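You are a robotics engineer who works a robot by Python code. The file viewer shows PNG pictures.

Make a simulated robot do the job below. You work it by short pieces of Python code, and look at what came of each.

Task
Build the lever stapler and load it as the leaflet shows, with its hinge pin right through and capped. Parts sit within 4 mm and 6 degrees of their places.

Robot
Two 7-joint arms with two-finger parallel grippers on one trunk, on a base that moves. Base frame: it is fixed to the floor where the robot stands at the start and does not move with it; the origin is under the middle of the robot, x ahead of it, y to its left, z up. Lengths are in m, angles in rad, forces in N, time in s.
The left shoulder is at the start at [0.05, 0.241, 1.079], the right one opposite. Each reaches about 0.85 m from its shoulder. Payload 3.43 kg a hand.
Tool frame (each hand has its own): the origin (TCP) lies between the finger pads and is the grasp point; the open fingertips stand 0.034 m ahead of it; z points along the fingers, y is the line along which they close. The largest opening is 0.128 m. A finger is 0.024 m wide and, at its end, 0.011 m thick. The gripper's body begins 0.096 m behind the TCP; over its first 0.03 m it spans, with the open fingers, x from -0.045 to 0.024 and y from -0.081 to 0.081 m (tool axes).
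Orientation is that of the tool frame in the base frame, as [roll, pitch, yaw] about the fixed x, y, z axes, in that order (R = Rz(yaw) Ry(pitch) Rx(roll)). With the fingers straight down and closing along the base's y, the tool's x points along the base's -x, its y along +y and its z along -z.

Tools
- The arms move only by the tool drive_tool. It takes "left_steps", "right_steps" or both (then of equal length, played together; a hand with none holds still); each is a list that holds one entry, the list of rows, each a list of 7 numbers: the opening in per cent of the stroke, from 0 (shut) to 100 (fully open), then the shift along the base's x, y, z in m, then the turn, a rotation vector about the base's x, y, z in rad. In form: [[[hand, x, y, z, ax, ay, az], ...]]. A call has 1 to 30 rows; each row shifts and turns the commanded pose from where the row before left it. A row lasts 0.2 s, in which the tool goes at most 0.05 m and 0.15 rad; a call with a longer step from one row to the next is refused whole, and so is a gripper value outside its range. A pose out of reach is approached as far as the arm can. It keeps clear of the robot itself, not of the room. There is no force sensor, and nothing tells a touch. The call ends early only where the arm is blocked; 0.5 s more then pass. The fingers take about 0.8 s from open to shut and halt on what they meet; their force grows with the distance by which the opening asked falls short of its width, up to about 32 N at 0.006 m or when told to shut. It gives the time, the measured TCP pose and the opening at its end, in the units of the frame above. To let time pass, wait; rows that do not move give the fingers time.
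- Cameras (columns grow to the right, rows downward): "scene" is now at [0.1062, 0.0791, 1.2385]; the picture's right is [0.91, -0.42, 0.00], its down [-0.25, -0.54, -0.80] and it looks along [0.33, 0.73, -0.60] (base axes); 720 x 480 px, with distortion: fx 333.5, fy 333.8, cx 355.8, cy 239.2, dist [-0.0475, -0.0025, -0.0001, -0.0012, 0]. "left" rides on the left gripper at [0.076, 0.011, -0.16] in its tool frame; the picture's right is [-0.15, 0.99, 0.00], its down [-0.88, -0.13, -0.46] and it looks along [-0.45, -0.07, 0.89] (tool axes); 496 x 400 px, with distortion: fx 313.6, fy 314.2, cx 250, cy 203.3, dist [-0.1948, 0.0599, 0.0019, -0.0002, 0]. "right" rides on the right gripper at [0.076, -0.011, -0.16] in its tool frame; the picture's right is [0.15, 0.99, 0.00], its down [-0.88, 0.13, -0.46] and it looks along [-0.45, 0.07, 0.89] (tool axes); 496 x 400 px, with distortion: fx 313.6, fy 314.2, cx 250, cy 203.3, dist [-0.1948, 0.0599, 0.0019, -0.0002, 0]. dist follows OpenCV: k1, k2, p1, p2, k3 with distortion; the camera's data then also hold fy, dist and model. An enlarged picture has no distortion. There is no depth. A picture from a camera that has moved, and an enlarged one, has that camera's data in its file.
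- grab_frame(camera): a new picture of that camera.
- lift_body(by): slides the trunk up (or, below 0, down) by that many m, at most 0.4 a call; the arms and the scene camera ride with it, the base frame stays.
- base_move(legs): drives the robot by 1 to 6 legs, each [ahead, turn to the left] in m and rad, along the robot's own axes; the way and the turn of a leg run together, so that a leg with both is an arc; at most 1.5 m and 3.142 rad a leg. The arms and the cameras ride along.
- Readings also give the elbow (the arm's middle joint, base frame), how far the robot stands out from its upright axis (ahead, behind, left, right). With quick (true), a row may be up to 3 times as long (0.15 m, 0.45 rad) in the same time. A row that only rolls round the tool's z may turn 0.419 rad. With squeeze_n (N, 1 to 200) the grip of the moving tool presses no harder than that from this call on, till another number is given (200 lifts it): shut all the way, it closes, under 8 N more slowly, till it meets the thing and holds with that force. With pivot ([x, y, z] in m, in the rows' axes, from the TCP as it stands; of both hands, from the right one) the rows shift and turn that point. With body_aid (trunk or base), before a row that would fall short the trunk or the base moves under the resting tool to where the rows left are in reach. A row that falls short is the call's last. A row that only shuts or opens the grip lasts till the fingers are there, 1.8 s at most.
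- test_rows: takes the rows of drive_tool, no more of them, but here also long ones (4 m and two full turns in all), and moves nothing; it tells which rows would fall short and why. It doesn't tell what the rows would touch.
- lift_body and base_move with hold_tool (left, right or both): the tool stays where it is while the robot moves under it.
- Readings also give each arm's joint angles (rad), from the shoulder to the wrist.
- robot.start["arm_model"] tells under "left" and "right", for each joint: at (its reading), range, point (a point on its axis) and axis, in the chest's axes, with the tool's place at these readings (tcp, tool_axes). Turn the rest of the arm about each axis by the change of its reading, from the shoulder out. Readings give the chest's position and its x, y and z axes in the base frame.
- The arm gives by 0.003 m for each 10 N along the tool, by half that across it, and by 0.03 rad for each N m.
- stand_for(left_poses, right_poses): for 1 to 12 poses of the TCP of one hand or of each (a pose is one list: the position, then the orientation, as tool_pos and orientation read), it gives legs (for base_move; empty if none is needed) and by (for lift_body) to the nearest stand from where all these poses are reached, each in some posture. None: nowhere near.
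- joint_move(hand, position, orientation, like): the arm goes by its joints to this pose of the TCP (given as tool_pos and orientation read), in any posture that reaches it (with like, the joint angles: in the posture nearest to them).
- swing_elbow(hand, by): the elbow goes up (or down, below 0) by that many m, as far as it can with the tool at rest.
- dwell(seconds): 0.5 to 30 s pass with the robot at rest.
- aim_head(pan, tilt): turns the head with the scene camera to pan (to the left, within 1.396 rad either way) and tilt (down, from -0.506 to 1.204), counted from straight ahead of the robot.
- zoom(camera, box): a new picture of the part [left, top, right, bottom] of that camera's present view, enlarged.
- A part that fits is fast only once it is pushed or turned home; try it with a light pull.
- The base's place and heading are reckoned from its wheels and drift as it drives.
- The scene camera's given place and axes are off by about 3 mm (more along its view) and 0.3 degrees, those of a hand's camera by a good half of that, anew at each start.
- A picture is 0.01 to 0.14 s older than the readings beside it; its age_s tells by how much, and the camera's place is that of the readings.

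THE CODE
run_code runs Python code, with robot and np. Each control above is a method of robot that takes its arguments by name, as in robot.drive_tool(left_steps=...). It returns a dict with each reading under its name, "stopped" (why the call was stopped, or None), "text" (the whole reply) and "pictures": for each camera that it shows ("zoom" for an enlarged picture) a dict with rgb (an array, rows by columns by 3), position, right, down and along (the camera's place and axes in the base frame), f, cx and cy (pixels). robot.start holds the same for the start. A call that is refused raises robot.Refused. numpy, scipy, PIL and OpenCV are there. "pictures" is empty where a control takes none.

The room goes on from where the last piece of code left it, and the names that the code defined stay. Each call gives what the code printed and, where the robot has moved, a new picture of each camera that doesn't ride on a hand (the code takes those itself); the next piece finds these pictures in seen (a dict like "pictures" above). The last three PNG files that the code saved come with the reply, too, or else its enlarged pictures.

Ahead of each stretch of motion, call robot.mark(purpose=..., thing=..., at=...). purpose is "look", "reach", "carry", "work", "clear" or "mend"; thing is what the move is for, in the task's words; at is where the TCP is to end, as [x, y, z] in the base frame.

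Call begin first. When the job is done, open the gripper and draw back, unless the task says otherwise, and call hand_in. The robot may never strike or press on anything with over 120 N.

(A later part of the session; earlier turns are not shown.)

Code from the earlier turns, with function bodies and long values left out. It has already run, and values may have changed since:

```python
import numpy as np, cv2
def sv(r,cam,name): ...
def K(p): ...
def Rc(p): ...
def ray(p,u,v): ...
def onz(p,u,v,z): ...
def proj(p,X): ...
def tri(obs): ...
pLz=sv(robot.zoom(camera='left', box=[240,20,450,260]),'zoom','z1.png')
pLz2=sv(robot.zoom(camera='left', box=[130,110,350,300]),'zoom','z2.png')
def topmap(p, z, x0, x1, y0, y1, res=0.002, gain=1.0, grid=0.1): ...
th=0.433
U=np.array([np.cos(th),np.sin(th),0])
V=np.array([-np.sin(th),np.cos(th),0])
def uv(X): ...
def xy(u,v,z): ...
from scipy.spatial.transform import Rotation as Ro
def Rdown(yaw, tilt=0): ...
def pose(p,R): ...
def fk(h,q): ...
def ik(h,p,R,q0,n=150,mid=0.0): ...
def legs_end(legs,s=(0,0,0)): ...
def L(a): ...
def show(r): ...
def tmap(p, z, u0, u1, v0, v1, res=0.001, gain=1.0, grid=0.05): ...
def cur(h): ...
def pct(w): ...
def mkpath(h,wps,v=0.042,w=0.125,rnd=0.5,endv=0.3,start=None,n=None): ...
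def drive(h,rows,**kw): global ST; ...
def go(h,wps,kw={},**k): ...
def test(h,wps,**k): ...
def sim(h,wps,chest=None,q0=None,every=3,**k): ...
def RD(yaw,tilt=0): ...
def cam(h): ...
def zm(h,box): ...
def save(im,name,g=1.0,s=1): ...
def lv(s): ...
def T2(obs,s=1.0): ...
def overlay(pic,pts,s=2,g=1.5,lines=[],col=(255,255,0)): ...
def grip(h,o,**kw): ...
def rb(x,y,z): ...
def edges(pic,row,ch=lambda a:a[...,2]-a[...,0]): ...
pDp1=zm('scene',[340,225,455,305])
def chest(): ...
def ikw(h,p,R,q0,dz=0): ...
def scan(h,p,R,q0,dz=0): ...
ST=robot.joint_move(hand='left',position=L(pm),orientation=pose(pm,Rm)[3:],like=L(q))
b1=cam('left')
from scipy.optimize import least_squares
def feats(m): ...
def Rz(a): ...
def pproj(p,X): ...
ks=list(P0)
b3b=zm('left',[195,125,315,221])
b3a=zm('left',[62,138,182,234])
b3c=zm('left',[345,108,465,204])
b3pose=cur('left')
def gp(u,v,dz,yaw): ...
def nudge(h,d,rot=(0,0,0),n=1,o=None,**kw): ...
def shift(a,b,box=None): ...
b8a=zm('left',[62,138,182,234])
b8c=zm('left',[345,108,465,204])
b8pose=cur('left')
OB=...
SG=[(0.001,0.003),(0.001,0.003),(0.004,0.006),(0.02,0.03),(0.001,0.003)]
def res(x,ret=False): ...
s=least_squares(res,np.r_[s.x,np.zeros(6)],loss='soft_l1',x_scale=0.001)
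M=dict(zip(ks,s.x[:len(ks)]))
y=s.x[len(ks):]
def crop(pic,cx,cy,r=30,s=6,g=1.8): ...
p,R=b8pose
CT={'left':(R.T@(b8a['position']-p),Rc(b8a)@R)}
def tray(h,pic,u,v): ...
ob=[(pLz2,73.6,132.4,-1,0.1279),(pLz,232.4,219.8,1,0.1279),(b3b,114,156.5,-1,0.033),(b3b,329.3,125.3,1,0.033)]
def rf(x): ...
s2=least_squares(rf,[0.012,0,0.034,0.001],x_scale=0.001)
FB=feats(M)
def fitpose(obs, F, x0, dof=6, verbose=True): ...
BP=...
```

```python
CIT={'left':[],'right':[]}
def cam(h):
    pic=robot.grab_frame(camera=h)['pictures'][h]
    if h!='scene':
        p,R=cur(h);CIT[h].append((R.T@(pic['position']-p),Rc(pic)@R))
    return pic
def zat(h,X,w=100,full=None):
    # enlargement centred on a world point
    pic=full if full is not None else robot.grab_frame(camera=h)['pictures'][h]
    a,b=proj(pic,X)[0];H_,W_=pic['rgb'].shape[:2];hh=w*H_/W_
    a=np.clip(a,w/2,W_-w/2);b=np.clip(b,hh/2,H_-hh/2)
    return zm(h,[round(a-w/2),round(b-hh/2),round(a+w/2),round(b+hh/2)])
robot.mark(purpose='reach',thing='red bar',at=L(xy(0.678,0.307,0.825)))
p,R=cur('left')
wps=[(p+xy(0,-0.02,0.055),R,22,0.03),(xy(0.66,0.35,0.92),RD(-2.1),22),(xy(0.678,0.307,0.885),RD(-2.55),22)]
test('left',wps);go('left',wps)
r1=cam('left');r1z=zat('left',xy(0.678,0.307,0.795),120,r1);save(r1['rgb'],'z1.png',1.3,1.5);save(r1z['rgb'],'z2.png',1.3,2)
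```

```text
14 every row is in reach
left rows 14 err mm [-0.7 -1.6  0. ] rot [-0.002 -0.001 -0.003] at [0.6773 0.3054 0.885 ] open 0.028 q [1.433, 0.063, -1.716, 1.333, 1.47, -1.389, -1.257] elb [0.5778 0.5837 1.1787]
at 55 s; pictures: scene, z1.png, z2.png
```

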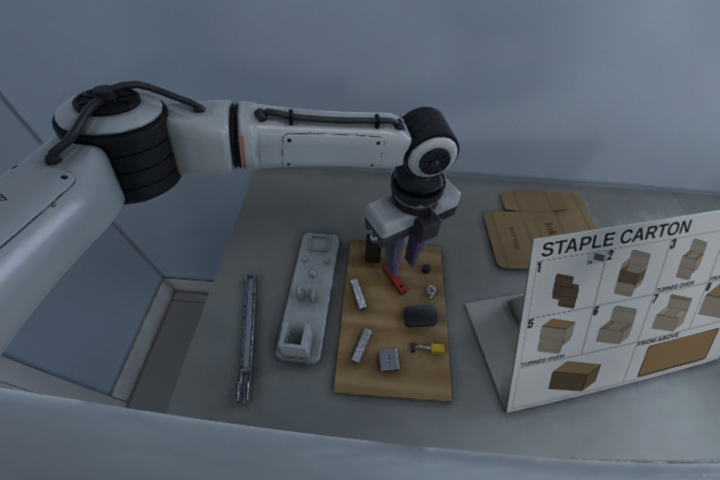

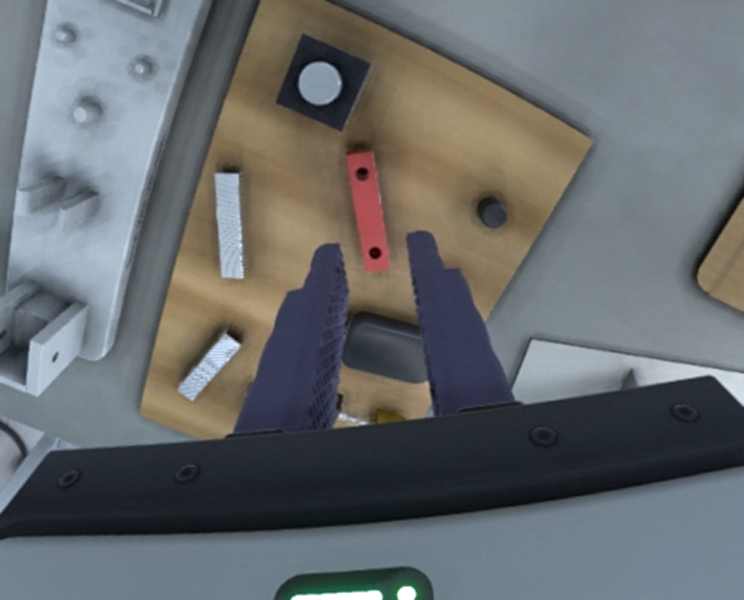

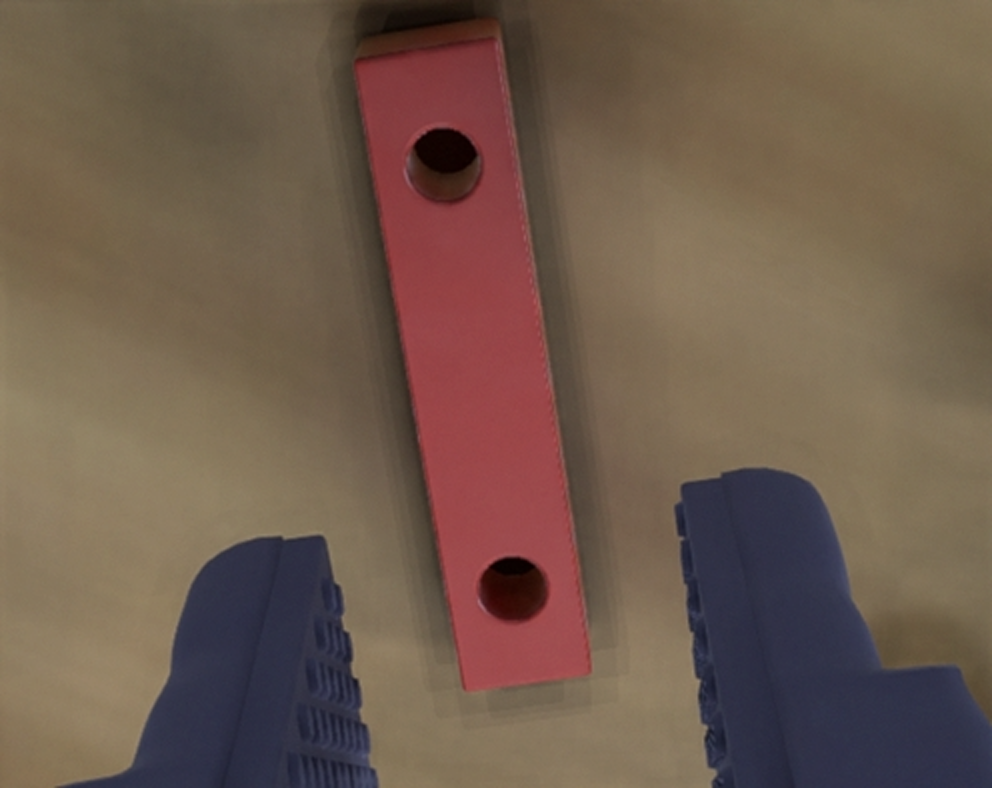

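```python
from scipy.optimize import brentq
def oz(p,a,z,s=2): return onz(p,(a[0]+.5)/s-.5,(a[1]+.5)/s-.5,z)
def zfor(p,a,b,d,s=2): return brentq(lambda z:np.linalg.norm(oz(p,a,z,s)-oz(p,b,z,s))-d,0.6,p['position'][2]-0.05)
def hd(d): return float(np.arctan2(d@V,d@U))
def hgt(p,X,b,s=2):
    # height of the point under X that shows at pixel b
    r=least_squares(lambda h:(pproj(p,X-[0,0,h[0]])[0]+.5)*s-.5-b,[0.01],x_scale=0.001);return round(float(r.x[0]),4),np.round(r.fun,1)
z=zfor(r1z,(444,163),(513,589),2*M['yp']);A=oz(r1z,(444,163),z);B=oz(r1z,(513,589),z);print(z,uv(A),uv(B),uv((A+B)/2),hd(B-A))
c=[oz(r1z,a,z) for a in [(355,60),(502,36),(591,674),(463,691)]];print([round(np.linalg.norm(c[i]-c[(i+1)%4]),4) for i in range(4)],uv(np.mean(c,0)),'hole d',np.linalg.norm(oz(r1z,(405,168),z)-oz(r1z,(483,158),z)))
print(hgt(r1z,c[0],(360,40)),hgt(r1z,c[1],(498,18)))
barC=(A+B)/2;barY=hd(B-A)
r1pin=zm('left',[168,15,268,95]);r1cap=zm('left',[287,108,370,174]);r1s1=zm('left',[95,105,205,193]);r1s2=zm('left',[95,205,195,285]);r1pad=zm('left',[205,190,305,270])
save(np.hstack([r1pin['rgb'],r1cap['rgb']]),'z1.png',1.5,1.5)
for nm,a,b in [('h1',(444,163),(397,342)),('h2',(513,589),(492,478))]:
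    X,e=tri([(r1z,(a[0]+.5)/2-.5,(a[1]+.5)/2-.5),(pDp1,(b[0]+.5)/1.3-.5,(b[1]+.5)/1.3-.5)]);print(nm,uv(X),e)
```

```text
0.8077390230844759 [0.7007 0.3233 0.8077] [0.6646 0.2989 0.8077] [0.6826 0.3111 0.8077] -2.5485106985787387
[np.float64(0.0139), np.float64(0.0648), np.float64(0.0136), np.float64(0.0646)] [0.6827 0.3111 0.8077] hole d 0.007481419937551101
(0.0113, array([1.2, 0.4])) (0.0109, array([4., 0.]))
h1 [0.6983 0.3203 0.7951] [array([9.8, 4.7]), array([-6.8, -0.3])]
h2 [0.661  0.2957 0.7971] [array([6.4, 2.6]), array([-5. ,  0.2])]
at 55 s; pictures: z1.png
```

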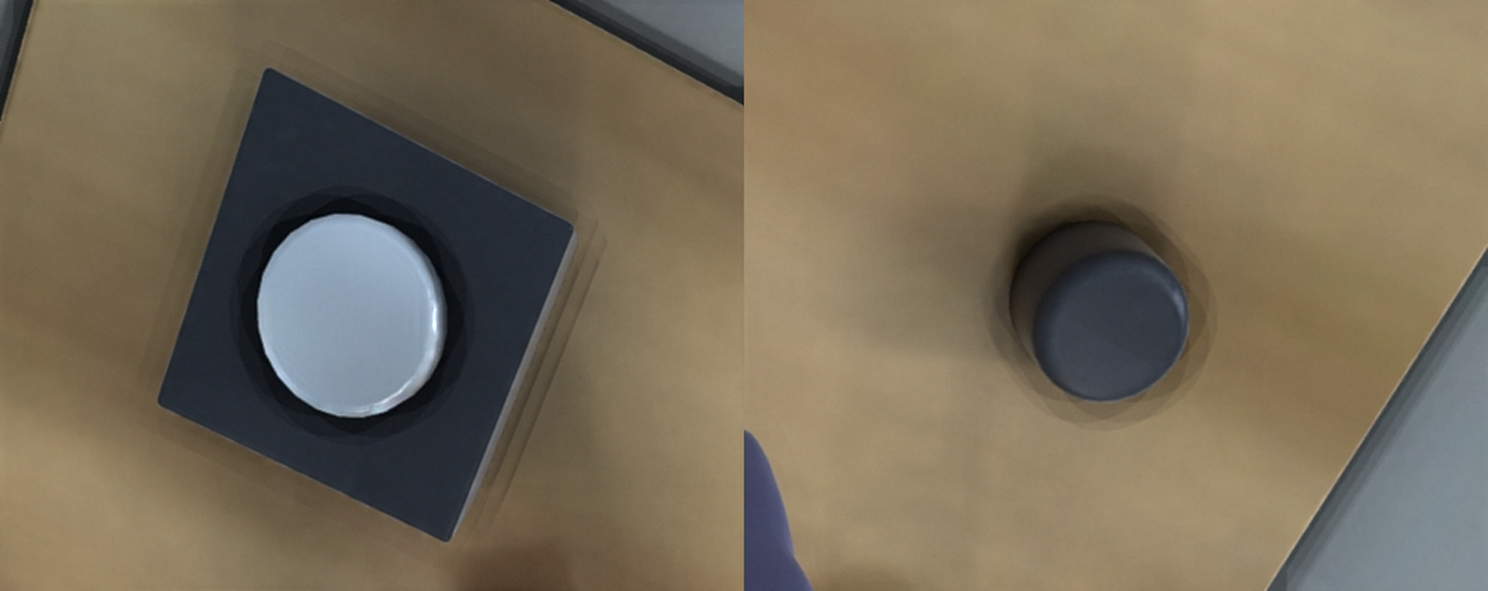

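```python
def wire(m):
    g=type('o',(),m);Ls=[]
    def box(x0,x1,y0,y1,z0,z1,top=False):
        c=[(x0,y0),(x1,y0),(x1,y1),(x0,y1),(x0,y0)]
        Ls.append([(a,b,z1) for a,b in c])
        if not top:
            Ls.append([(a,b,z0) for a,b in c])
            for a,b in c[:4]: Ls.append([(a,b,z0),(a,b,z1)])
    t=np.linspace(0,2*np.pi,25)
    for sg in (1,-1):
        box(-g.xa,g.xb,sg*g.wi,sg*g.wb,0,g.hb);box(g.g0,g.g1,sg*g.gi,sg*g.go,0,g.hg,True)
        Ls.append([(g.xp+0.002*np.cos(a),sg*g.yp+0.002*np.sin(a),g.hp) for a in t]);Ls.append([(g.xp+0.003*np.cos(a),sg*g.yp+0.003*np.sin(a),0) for a in t])
        Ls.append([(0.0033*np.cos(a),sg*g.wb,g.hz+0.0033*np.sin(a)) for a in t])
    Ls.append([(g.xs+0.0035*np.cos(a),0.0035*np.sin(a),g.hs) for a in t]);box(g.r0,g.r1,-g.rw,g.rw,0,g.hr,True)
    return [np.array(l) for l in Ls]
def W(Ls,P): return [np.array(l)@P[1].T+P[0] for l in Ls]
BW=wire(M)
ra=zm('left',[10,0,130,96]);rb_=zm('left',[0,175,110,263])
save(np.hstack([overlay(ra,[],2,1.3,W(BW,BP)),overlay(rb_,[],2,1.3,W(BW,BP))]),'z1.png')
```

```text
at 55 s; pictures: z1.png
```

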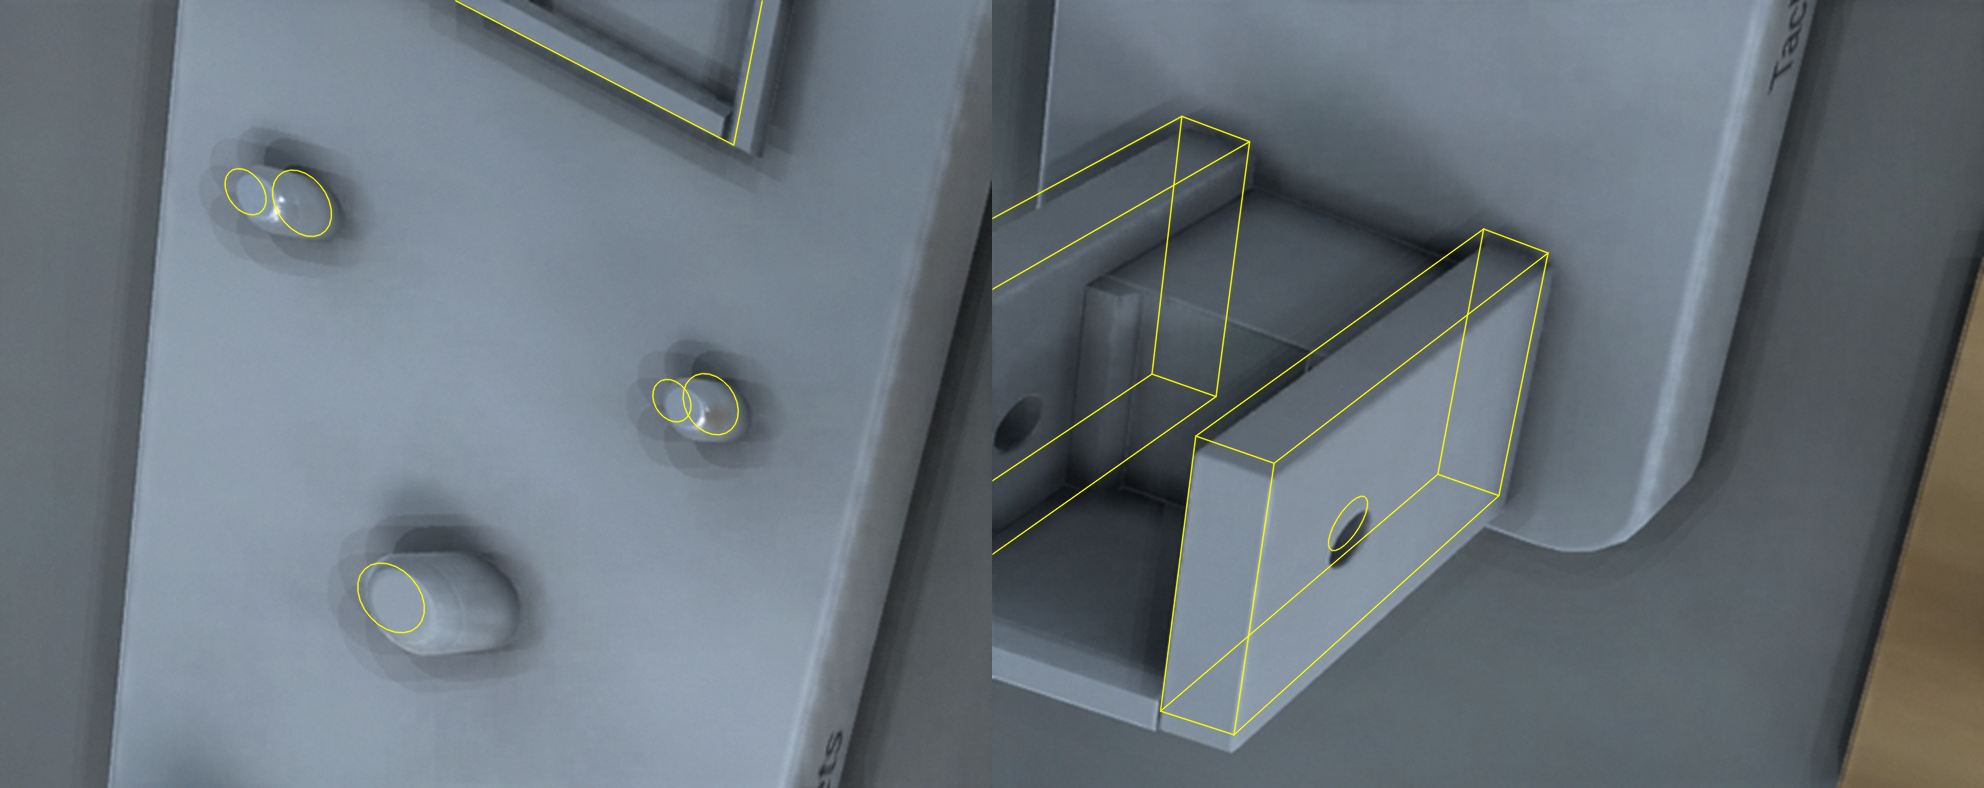

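```python
print('board corner',T2([(b1,851/2,272/2),(r1,592/1.5,139/1.5)]))
Gb=barC.copy();Gb[2]=0.835;Gb+=xy(-0.0007,-0.0005,0)
go('left',[(Gb,RD(barY),20)],v=0.025)
r2=cam('left');r2z=zat('left',barC,150,r2);save(r2z['rgb'],'z1.png',1.3,2)
```

```text
board corner (array([0.7747, 0.2029, 0.7598]), [(-0.0, -0.0), (-0.0, -0.0)])
left rows 4 err mm [-1.2  1.1  0.2] rot [-0.002  0.001 -0.004] at [0.6807 0.3117 0.8352] open 0.0258 q [1.361, 0.049, -1.777, 1.258, 1.435, -1.302, -1.297] elb [0.575  0.5797 1.1533]
at 57 s; pictures: scene, z1.png
```

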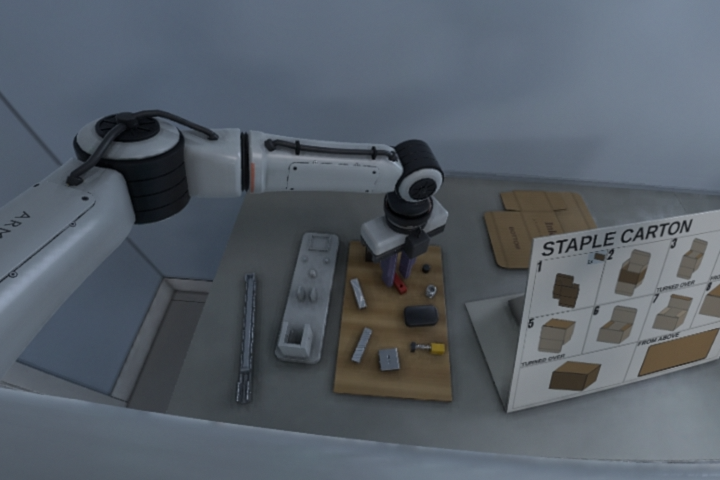

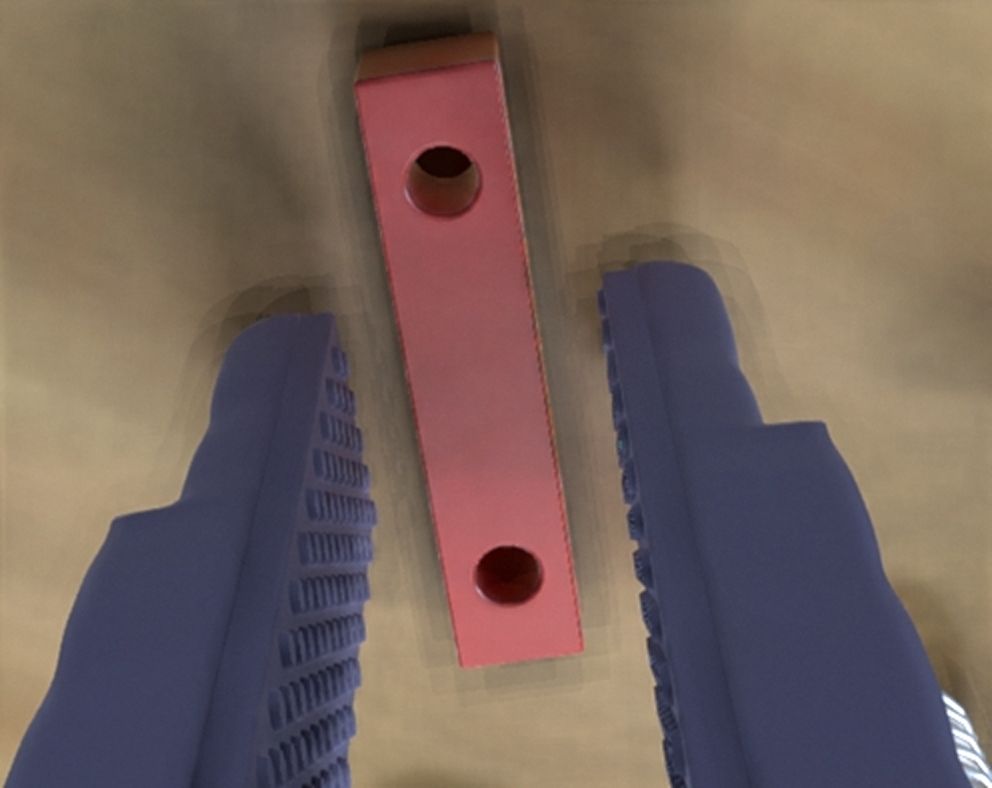

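```python
for z in [0.79,0.795,0.80,0.805,0.81]:
    a,b,c,d=oz(r1z,(444,163),z),oz(r1z,(513,589),z),oz(r2z,(443,181),z),oz(r2z,(509,575),z)
    print(z,np.round([np.linalg.norm(a-b),np.linalg.norm(c-d)],5),uv((a+b)/2),uv((c+d)/2))
print(uv(r1z['position']),uv(r2z['position']),uv(r1z['along']),uv(r2z['along']))
print([np.round(x[0],4) for x in CIT['left']])
q=zm('scene',[365,255,425,305]);save(q['rgb'],'z1.png',1.8,1.5)
save(np.hstack([overlay(b1,[xy(0.7747,0.2029,0.7598)],1,1.3),overlay(r1,[xy(0.7747,0.2029,0.7598)],1,1.3)]),'z2.png',1,1.5)
```

```text
0.79 [0.04679 0.04701] [0.6779 0.3091 0.79  ] [0.677  0.3103 0.79  ]
0.795 [0.04588 0.04587] [0.6792 0.3096 0.795 ] [0.6788 0.3111 0.795 ]
0.8 [0.04497 0.04472] [0.6806 0.3102 0.8   ] [0.6806 0.312  0.8   ]
0.805 [0.04406 0.04357] [0.6819 0.3108 0.805 ] [0.6824 0.3129 0.805 ]
0.81 [0.04314 0.04243] [0.6832 0.3114 0.81  ] [0.6841 0.3137 0.81  ]
[0.7462 0.3385 1.0464] [0.7507 0.3457 0.9952] [-0.4111 -0.1979 -0.8899] [-0.4129 -0.1966 -0.8893]
[array([ 0.0757,  0.0111, -0.1614]), array([ 0.0768,  0.0108, -0.1601])]
at 57 s; pictures: z1.png, z2.png
```

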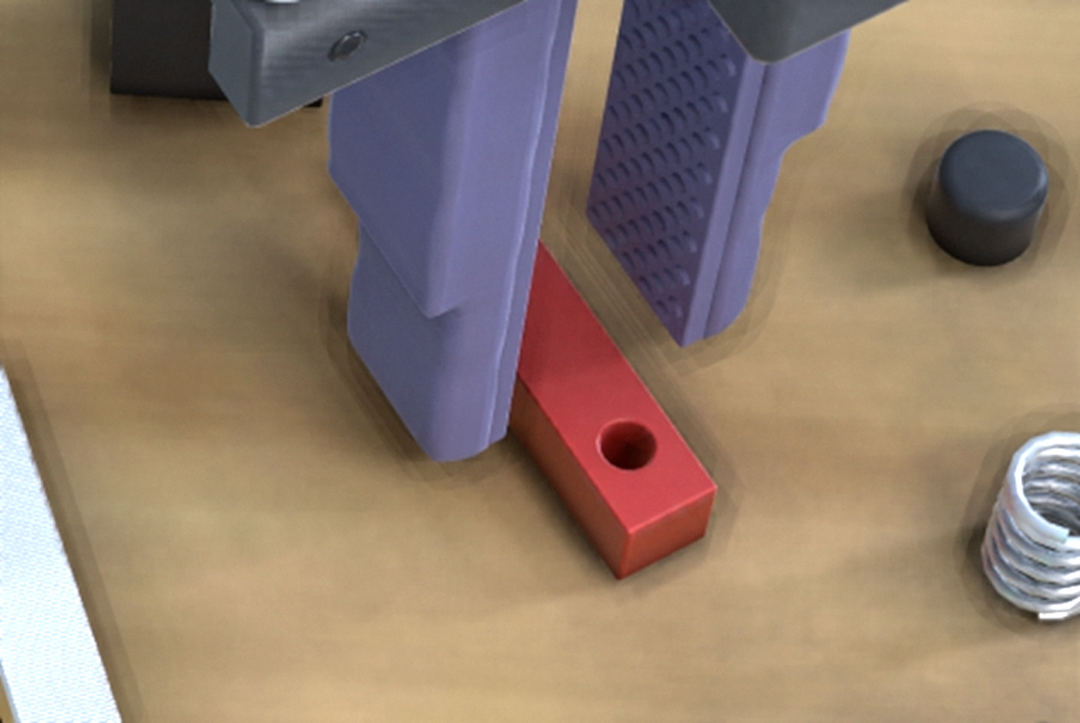

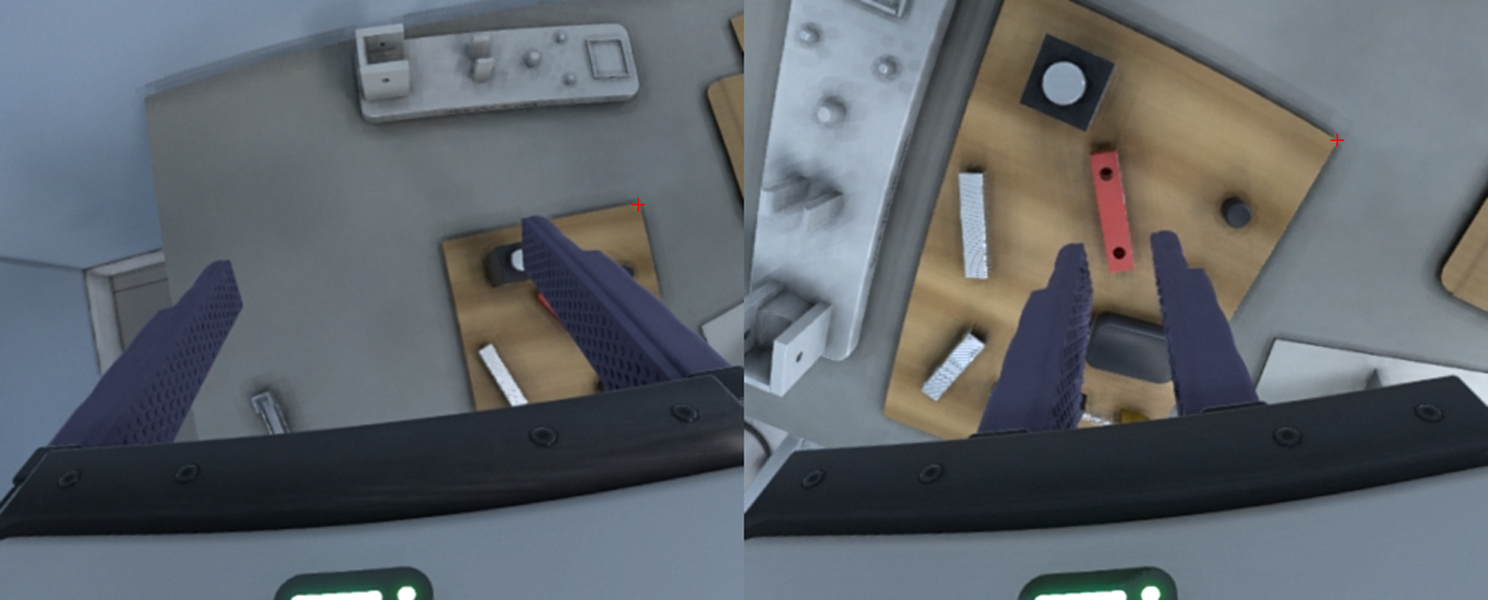

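```python
def tool_from_cam(h,pic):
    R=Rc(pic).T@CT[h][1];return pic['position']-R@CT[h][0],R
p,R=tool_from_cam('left',r2z);w=ST['left_opening']/2+0.0009
tips={'r_near':((-0.0112,w,0.0335),(683,346)),'r_far':((0.0112,w,0.0335),(587,212)),'l_near':((-0.0112,-w,0.0335),(506,437))}
offs=[]
for n,(a,b) in tips.items():
    e=np.array(b)-((pproj(q,p+R@np.array(a))[0]+.5)*1.5-.5);offs.append(e);print(n,np.round(e,1))
o=np.mean(offs,0)
for a,b in [((509,575),(627,445)),((583,651),(717,487)),((460,667),(628,533))]:
    X,e=tri([(r2z,(a[0]+.5)/2-.5,(a[1]+.5)/2-.5),(q,(b[0]-o[0]+.5)/1.5-.5,(b[1]-o[1]+.5)/1.5-.5)]);print(uv(X),e)
print(hgt(q,X,np.array([620,579])-o,1.5),uv(p))
```

```text
r_near [50.9 46.2]
r_far [46.2 40.6]
l_near [52.2 48.4]
[0.6636 0.3007 0.8034] [array([-1.9, -0.7]), array([ 2.3, -0.4])]
[0.6585 0.2891 0.8033] [array([-1.4, -0.5]), array([ 1.8, -0.4])]
[0.6509 0.3005 0.8032] [array([-1.2, -0.5]), array([ 1.6, -0.3])]
(0.0131, array([0.1, 0. ])) [0.6813 0.3119 0.8357]
at 57 s; pictures: none, as the robot has not moved
```

```python
M={k:v*1.01 for k,v in M.items()};FB=feats(M);BW=wire(M)
BP=fitpose([(b8a,2,dict(TRL=(46,171),TFL=(545,99),IFL=(549,198),IFR=(572,555),TFR=(578,659),TRR=(61,724),HLi=(411,282),HRo=(431,705),BFR=(824,700))),
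 (b8c,2,dict(PL=(1167-992,268),PR=(1248-992,719),R0L=(1420-992,271),R1L=(1814-992,217),R0R=(1501-992,681),R1R=(1904-992,631)))],FB,BP)
nudge('left',(0.0004,0.0005,-0.0085),n=2)
grip('left',0)
r3=cam('left');r3z=zm('left',[175,102,325,223]);save(r3z['rgb'],'z1.png',1.3,2)
```

```text
pose [0.5363 0.4712 0.7972] rpy [ 0.0003  0.0016 -0.0063] rms 1.1 max 3.2
left moved mm [ 2.3  0.3 -8.1] rot [ 0.0014 -0.0003 -0.    ] at [0.683  0.312  0.8271] open 0.0258
opening 0.0132 [0.6829 0.3117 0.8272] [3.14, 0.003, 1.022]
at 58 s; pictures: scene, z1.png
```

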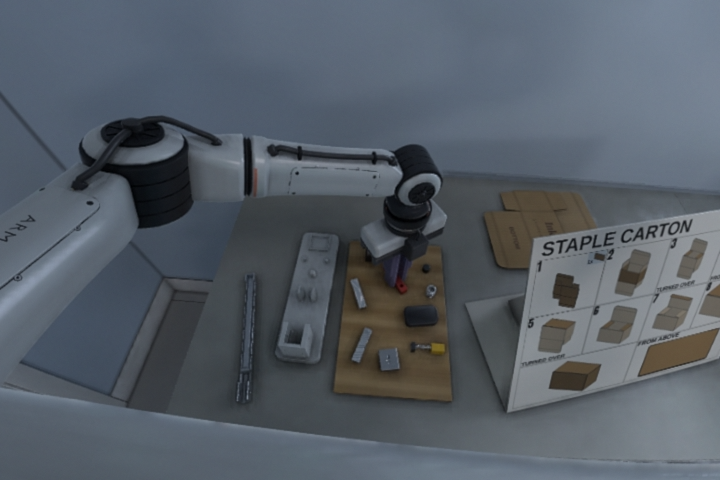

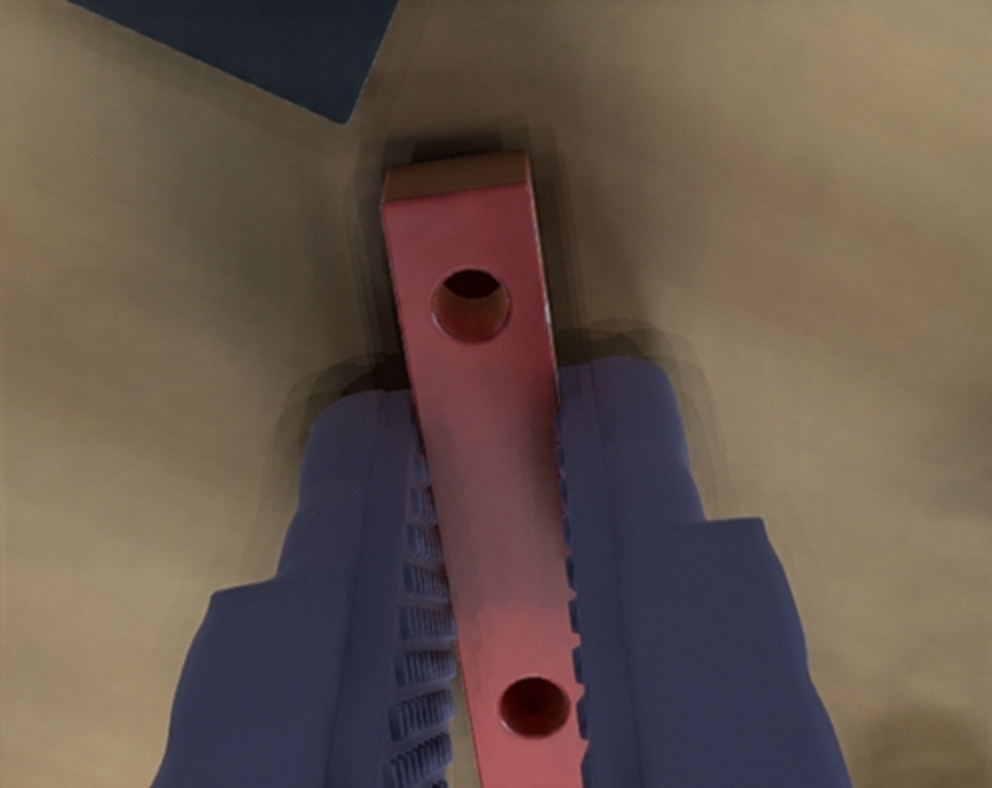

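```python
def intool(h,pic,X):
    p,R=tool_from_cam(h,pic);return R.T@(X-p)
CT['left']=(np.mean([x[0] for x in CIT['left']]+[np.array([0.0759,0.0107,-0.1598]),np.array([0.077,0.0098,-0.1611]),np.array([0.0771,0.012,-0.16])],0),CT['left'][1]);print(CT['left'][0])
z=zfor(r3z,(471,305),(534,707),0.044);hA=intool('left',r3z,oz(r3z,(471,305),z));hB=intool('left',r3z,oz(r3z,(534,707),z));print(z,hA,hB)
def Bw(*a): return BP[1]@np.array(a,float)+BP[0]
byaw=hd(BP[1][:,0]);Rb=RD(byaw-np.pi/2);T=Bw(M['xp'],0,0.013)-Rb@((hA+hB)/2);print(uv(T))
robot.mark(purpose='carry',thing='red bar',at=L(T))
p,R=cur('left')
go('left',[(p+xy(-0.004,-0.003,0.03),R,None,0.025),(xy(0.665,0.36,0.885),RD(-2.1)),(xy(0.69,0.45,0.88),Rb),(T+[0,0,0.018],Rb,None,0.025)])
r4=cam('left');r4z=zm('left',[175,102,325,223]);r4w=zm('left',[130,80,370,273]);save(overlay(r4w,[],2,1.3,W(BW,BP)),'z1.png');save(r4z['rgb'],'z2.png',1.3,2)
```

```text
[ 0.07631663  0.01091625 -0.1602548 ]
0.8026527751281332 [0.02182035 0.00031499 0.02348292] [-0.0221784   0.00024503  0.02371271]
[0.7055 0.4704 0.8335]
left rows 13 err mm [ 0.3  1.4 -0.1] rot [0.006 0.005 0.002] at [0.7058 0.4718 0.8514] open 0.0131 q [1.398, 0.492, -1.745, 1.522, 1.428, -1.316, -0.504] elb [0.548  0.7138 1.1692]
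at 61 s; pictures: scene, z1.png, z2.png
```

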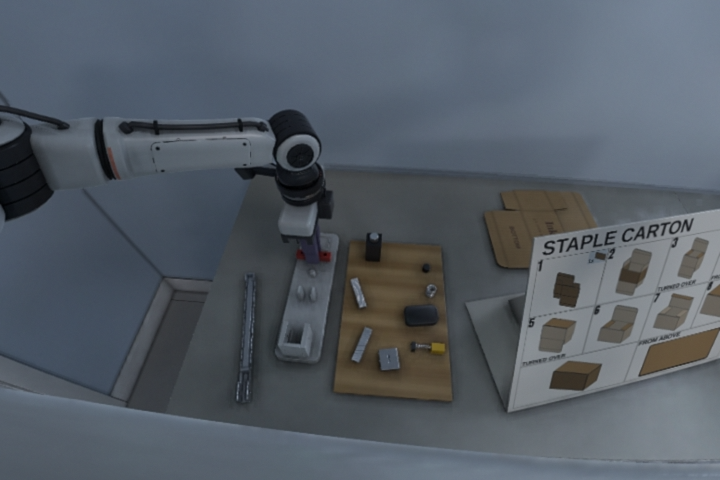

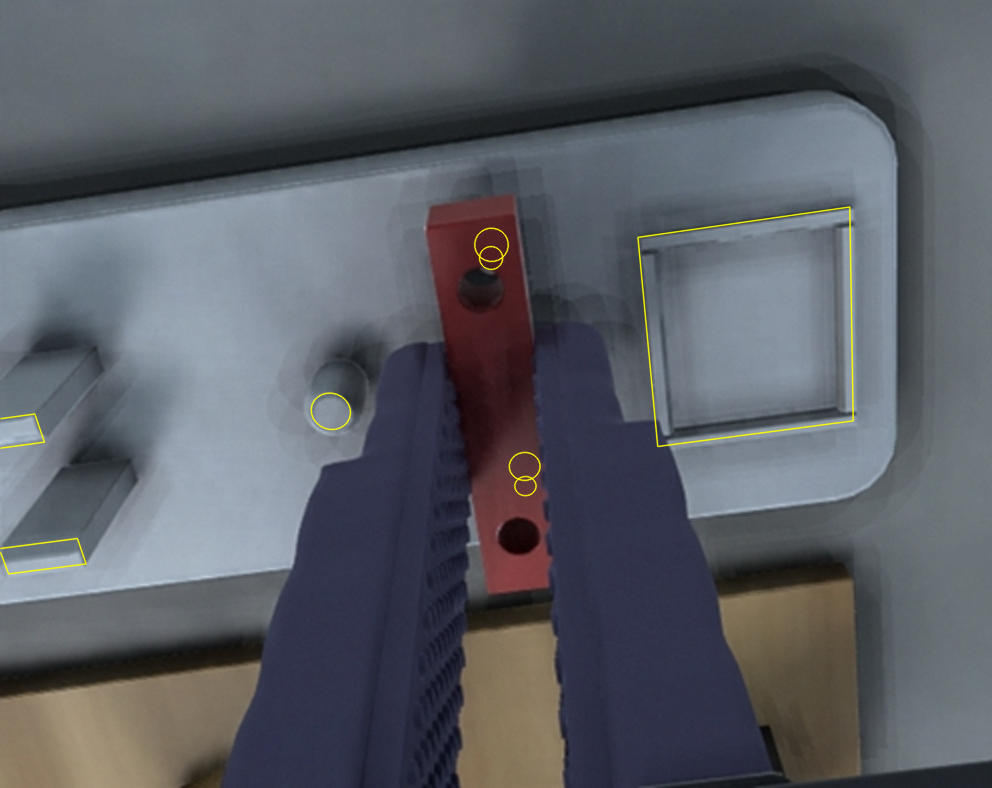

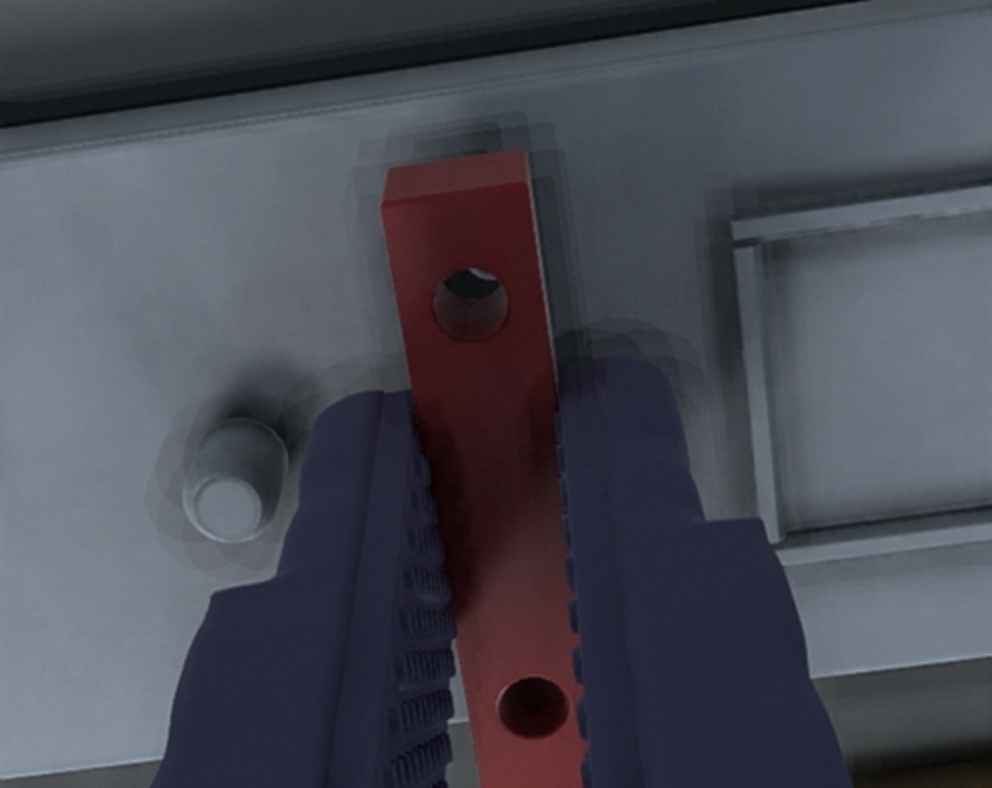

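```python
def edgefit(pics,Ls,P,dof=6,rng=(6,3,2),prior=(0.003,0.01),verbose=True,minc=3.0,step=0.001):
    # refine pose P=(t,R) so that the model's lines lie on picture edges
    pts=[];tg=[]
    for l in Ls:
        l=np.array(l,float)
        for a,b in zip(l[:-1],l[1:]):
            d=np.linalg.norm(b-a);n=max(1,int(d/step))
            for k in range(n): pts.append(a+(b-a)*(0.12+0.76*(k+.5)/n));tg.append((b-a)/d)
    pts=np.array(pts);tg=np.array(tg);c0=pts.mean(0);x=np.zeros(dof)
    def PP(x):
        dR=Ro.from_rotvec(x[3:6] if dof==6 else ([0,0,x[3]] if dof==4 else [0,0,0])).as_matrix();cw=P[1]@c0+P[0]
        return cw+dR@(P[0]-cw)+x[:3],dR@P[1]
    from scipy.ndimage import map_coordinates
    ims=[cv2.GaussianBlur(np.log(p['rgb'].astype(np.float32)+12)*100,(0,0),0.9) for p in pics]
    for rg in rng:
        t,R=PP(x);data=[]
        for p,im in zip(pics,ims):
            X=pts@R.T+t;a=pproj(p,X);b=pproj(p,X+tg@R.T*1e-4);d=b-a;d/=np.linalg.norm(d,axis=1)[:,None]+1e-12;n=d[:,::-1]*[-1,1]
            ok=(a[:,0]>rg+3)&(a[:,0]<im.shape[1]-rg-4)&(a[:,1]>rg+3)&(a[:,1]<im.shape[0]-rg-4)
            if not ok.any(): continue
            ss=np.arange(-rg-1,rg+1.01,0.25);idx=np.where(ok)[0];prof=0
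            for off in (-2,0,2):
                S=a[idx,None]+n[idx,None]*ss[None,:,None]+d[idx,None]*off
                prof=prof+np.stack([map_coordinates(im[...,c],[S[...,1],S[...,0]],order=1) for c in range(3)],-1)/3
            g=np.linalg.norm(prof[:,8:]-prof[:,:-8],axis=-1)/2/1.7;sc=ss[4:-4];k=g.argmax(1);good=(g.max(1)>minc)&(k>0)&(k<len(sc)-1)
            idx=idx[good];data.append((p,idx,a[idx]+n[idx]*sc[k[good]][:,None],n[idx]))
        def f(x):
            t,R=PP(x);out=[((pproj(p,pts[i]@R.T+t)-e)*n).sum(1) for p,i,e,n in data]
            return np.r_[np.concatenate(out),x[:3]/prior[0],x[3:]/prior[1]]
        s=least_squares(f,x,loss='cauchy',f_scale=0.7,x_scale=0.001);x=s.x
    t,R=PP(x);e=s.fun[:-dof]
    if verbose: print('edgefit n',len(e),'med',round(float(np.median(np.abs(e))),2),'shift mm',np.round(uv(x[:3])*1000,2),'pose',uv(t),'rpy',np.round(Ro.from_matrix(Rz(-th)@R).as_euler('xyz'),4))
    return t,R
def topwire(m,parts='bgrs'):
    g=type('o',(),m);Ls=[];t=np.linspace(0,2*np.pi,17)
    for sg in (1,-1):
        if 'b' in parts: Ls.append([(g.xb,sg*g.wi,g.hb),(g.xb,sg*g.wb,g.hb),(-g.xa,sg*g.wb,g.hb),(-g.xa,0,g.hb)]);Ls.append([(g.xb,sg*g.wi,g.hb),(-0.013,sg*g.wi,g.hb)])
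        if 'g' in parts: Ls.append([(g.g0,sg*0.011,g.hg),(g.g0,sg*g.go,g.hg),(g.g1,sg*g.go,g.hg),(g.g1,sg*0.011,g.hg)])
    if 'r' in parts: Ls.append([(g.r0,-g.rw,g.hr),(g.r0,g.rw,g.hr),(g.r1,g.rw,g.hr),(g.r1,-g.rw,g.hr),(g.r0,-g.rw,g.hr)])
    if 's' in parts: Ls.append([(g.xs+0.0031*np.cos(a),0.0031*np.sin(a),g.hs) for a in t])
    return Ls
ra=zm('left',[280,115,400,211]);rb_=zm('left',[95,160,235,272]);rc=zm('left',[0,190,120,286])
BP4=edgefit([r4z,ra,rb_,rc],topwire(M),BP)
save(np.hstack([overlay(x,[],1.3,1.5,W(topwire(M),BP4)) for x in (rc,rb_,ra)]),'z1.png')
p,R=tool_from_cam('left',r4z)
for h_,sg in ((hA,1),(hB,-1)): print(np.round((BP4[1].T@(p+R@(h_+[0,0,0.013])-BP4[0])-[M['xp'],sg*M['yp'],0])*1000,2))
```

```text
edgefit n 404 med 0.21 shift mm [-0.1 -0.1  1.5] pose [0.5366 0.4705 0.7978] rpy [-0.0075 -0.0083 -0.0015]
[-1.14  1.03 15.99]
[-1.36  1.02 15.22]
at 61 s; pictures: z1.png
```

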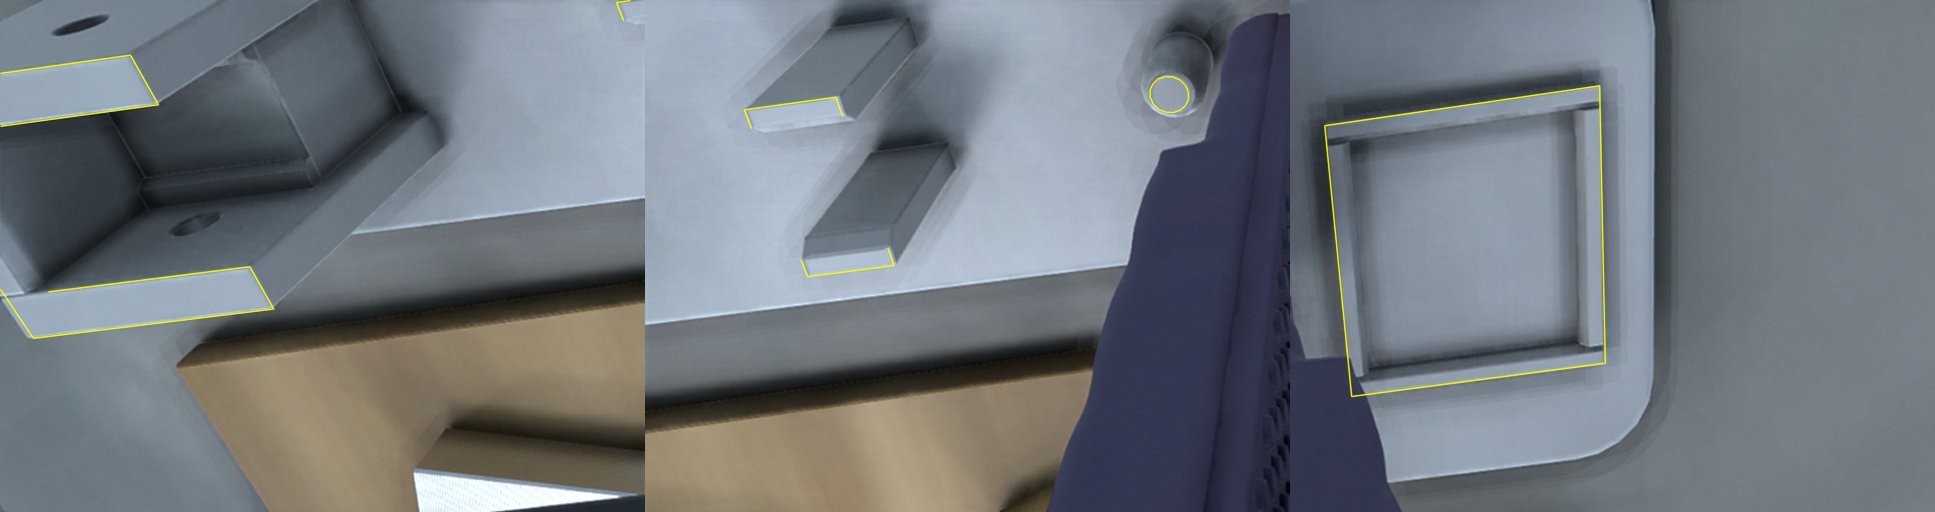

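```python
def basefit(h,P,boxes,parts='bgrs',verbose=True,**k):
    pics=[zm(h,b) for b in boxes];Pn=edgefit(pics,topwire(M,parts),P,verbose=verbose,**k);return Pn,pics
def rel(h,pic,P,pt): 
    p,R=tool_from_cam(h,pic);return P[1].T@(p+R@np.array(pt)-P[0])
nudge('left',(0.0012,-0.001,-0.006),n=2)
BXS=[[280,115,400,211],[95,160,235,272],[0,190,120,286]]
BP5,pics=basefit('left',BP4,BXS,rng=(10,4,2))
for h_,sg in ((hA,1),(hB,-1)): print(np.round((rel('left',pics[0],BP5,h_+[0,0,0.013])-[M['xp'],sg*M['yp'],0])*1000,2))
r5z=zm('left',[175,102,325,223]);save(r5z['rgb'],'z1.png',1.8,1.5)
```

```text
left moved mm [ 1.1 -2.2 -6.5] rot [-0.    -0.002 -0.002] at [0.7069 0.4695 0.8449] open 0.0131
edgefit n 284 med 0.26 shift mm [-1.1 -0.1 -0.5] pose [0.5355 0.4704 0.7975] rpy [-0.0058 -0.0075 -0.0018]
[ 0.72 -0.35  9.64]
[ 0.5  -0.35  8.95]
at 62 s; pictures: scene, z1.png
```

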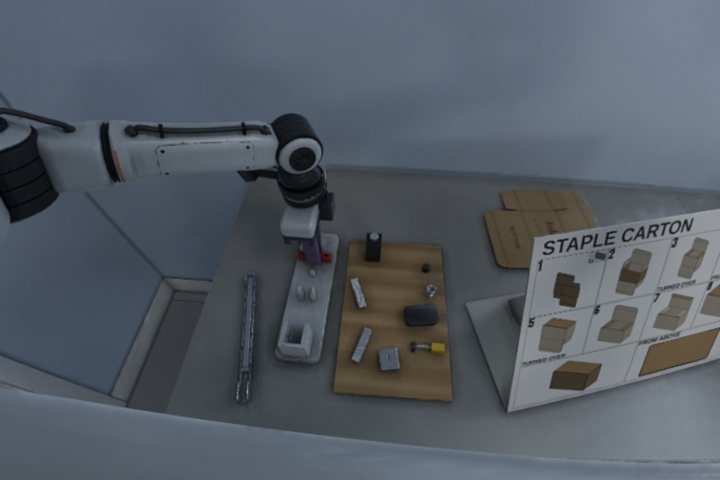

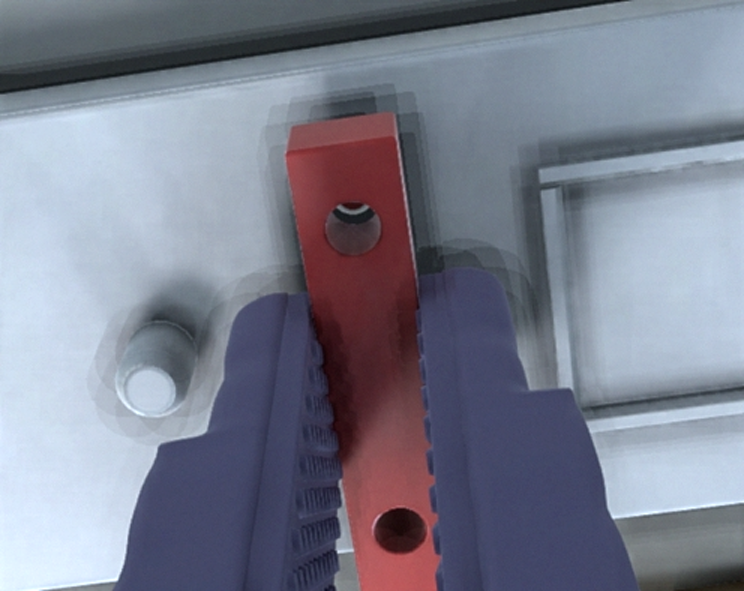

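```python
nudge('left',(-0.0004,0.0002,-0.0115),n=4)
BP6,pics=basefit('left',BP5,BXS,rng=(10,4,2))
for h_,sg in ((hA,1),(hB,-1)): print(np.round((rel('left',pics[0],BP6,h_+[0,0,0.013])-[M['xp'],sg*M['yp'],0])*1000,2))
r6z=zm('left',[175,102,325,223]);save(r6z['rgb'],'z1.png',1.8,1.5)
q=zat('scene',Bw(M['xp'],0,0.01),60);save(q['rgb'],'z2.png',1.8,1)
```

```text
left moved mm [-0.4  0.4 -8. ] rot [-0.007 -0.001  0.002] at [0.7065 0.4699 0.8369] open 0.0131
edgefit n 252 med 0.23 shift mm [1.1 0.5 0.1] pose [0.5366 0.471  0.7974] rpy [-0.0045 -0.0087 -0.002 ]
[0.56 0.02 1.07]
[0.37 0.02 0.57]
at 63 s; pictures: scene, z1.png, z2.png
```

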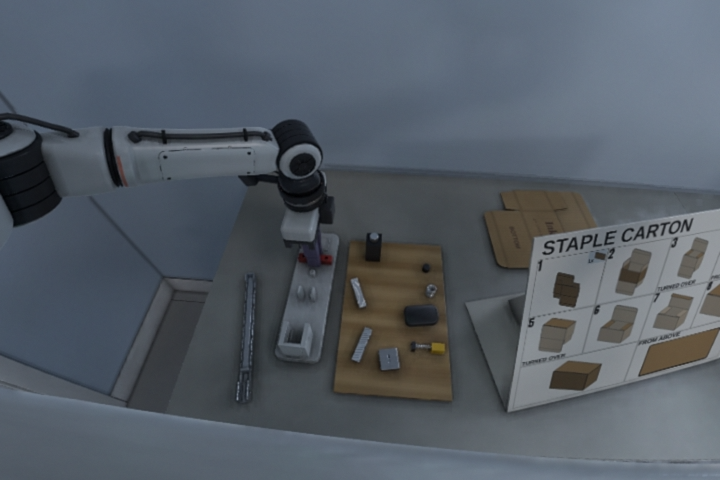

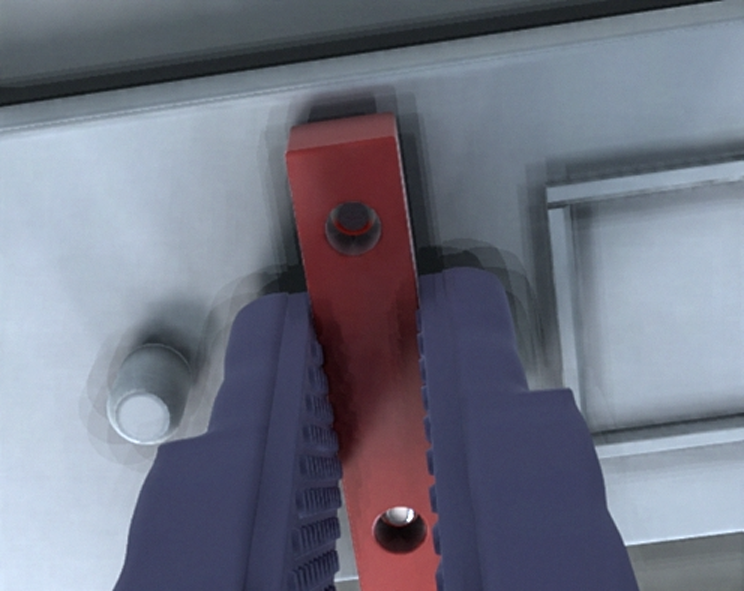

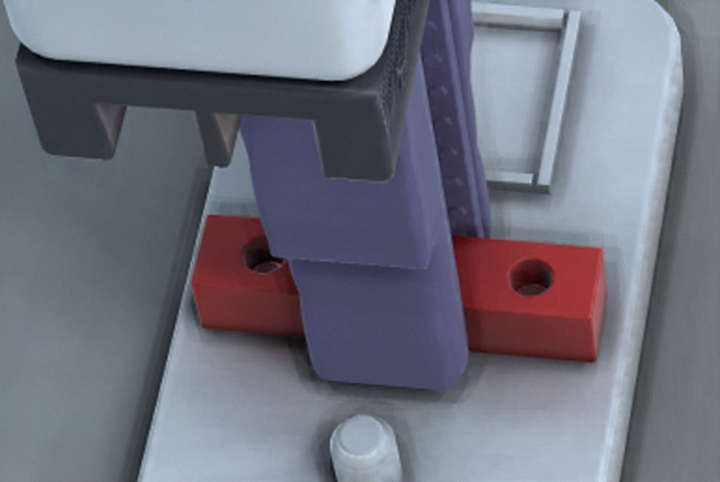

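```python
nudge('left',(0,0,-0.003))
r7z=zm('left',[175,102,325,223]);print('bar shift',shift(r6z,r7z,(180,60,280,190)),'base shift',shift(r6z,r7z,(350,90,490,320)),shift(r6z,r7z,(50,200,140,310)))
BP7,pics=basefit('left',BP6,BXS,rng=(10,4,2))
for h_,sg in ((hA,1),(hB,-1)): print(np.round((rel('left',pics[0],BP7,h_+[0,0,0.013])-[M['xp'],sg*M['yp'],0])*1000,2))
print('bar in hand',shift(r3z,r7z,(180,60,280,190)))
```

```text
left moved mm [-0.   0.1 -0.3] rot [0. 0. 0.] at [0.7064 0.4701 0.8366] open 0.0132
bar shift [-0.12  0.48] base shift [ 0.05 -0.04] [-0.07  0.21]
edgefit n 252 med 0.21 shift mm [-1.1 -0.9  0.5] pose [0.5355 0.47   0.7979] rpy [-0.0074 -0.0091 -0.0016]
[ 0.52 -0.01  0.9 ]
[ 0.33 -0.02  0.5 ]
bar in hand [-2.68  6.84]
at 64 s; pictures: scene, 215_zoom.png, 216_zoom.png, 217_zoom.png
```

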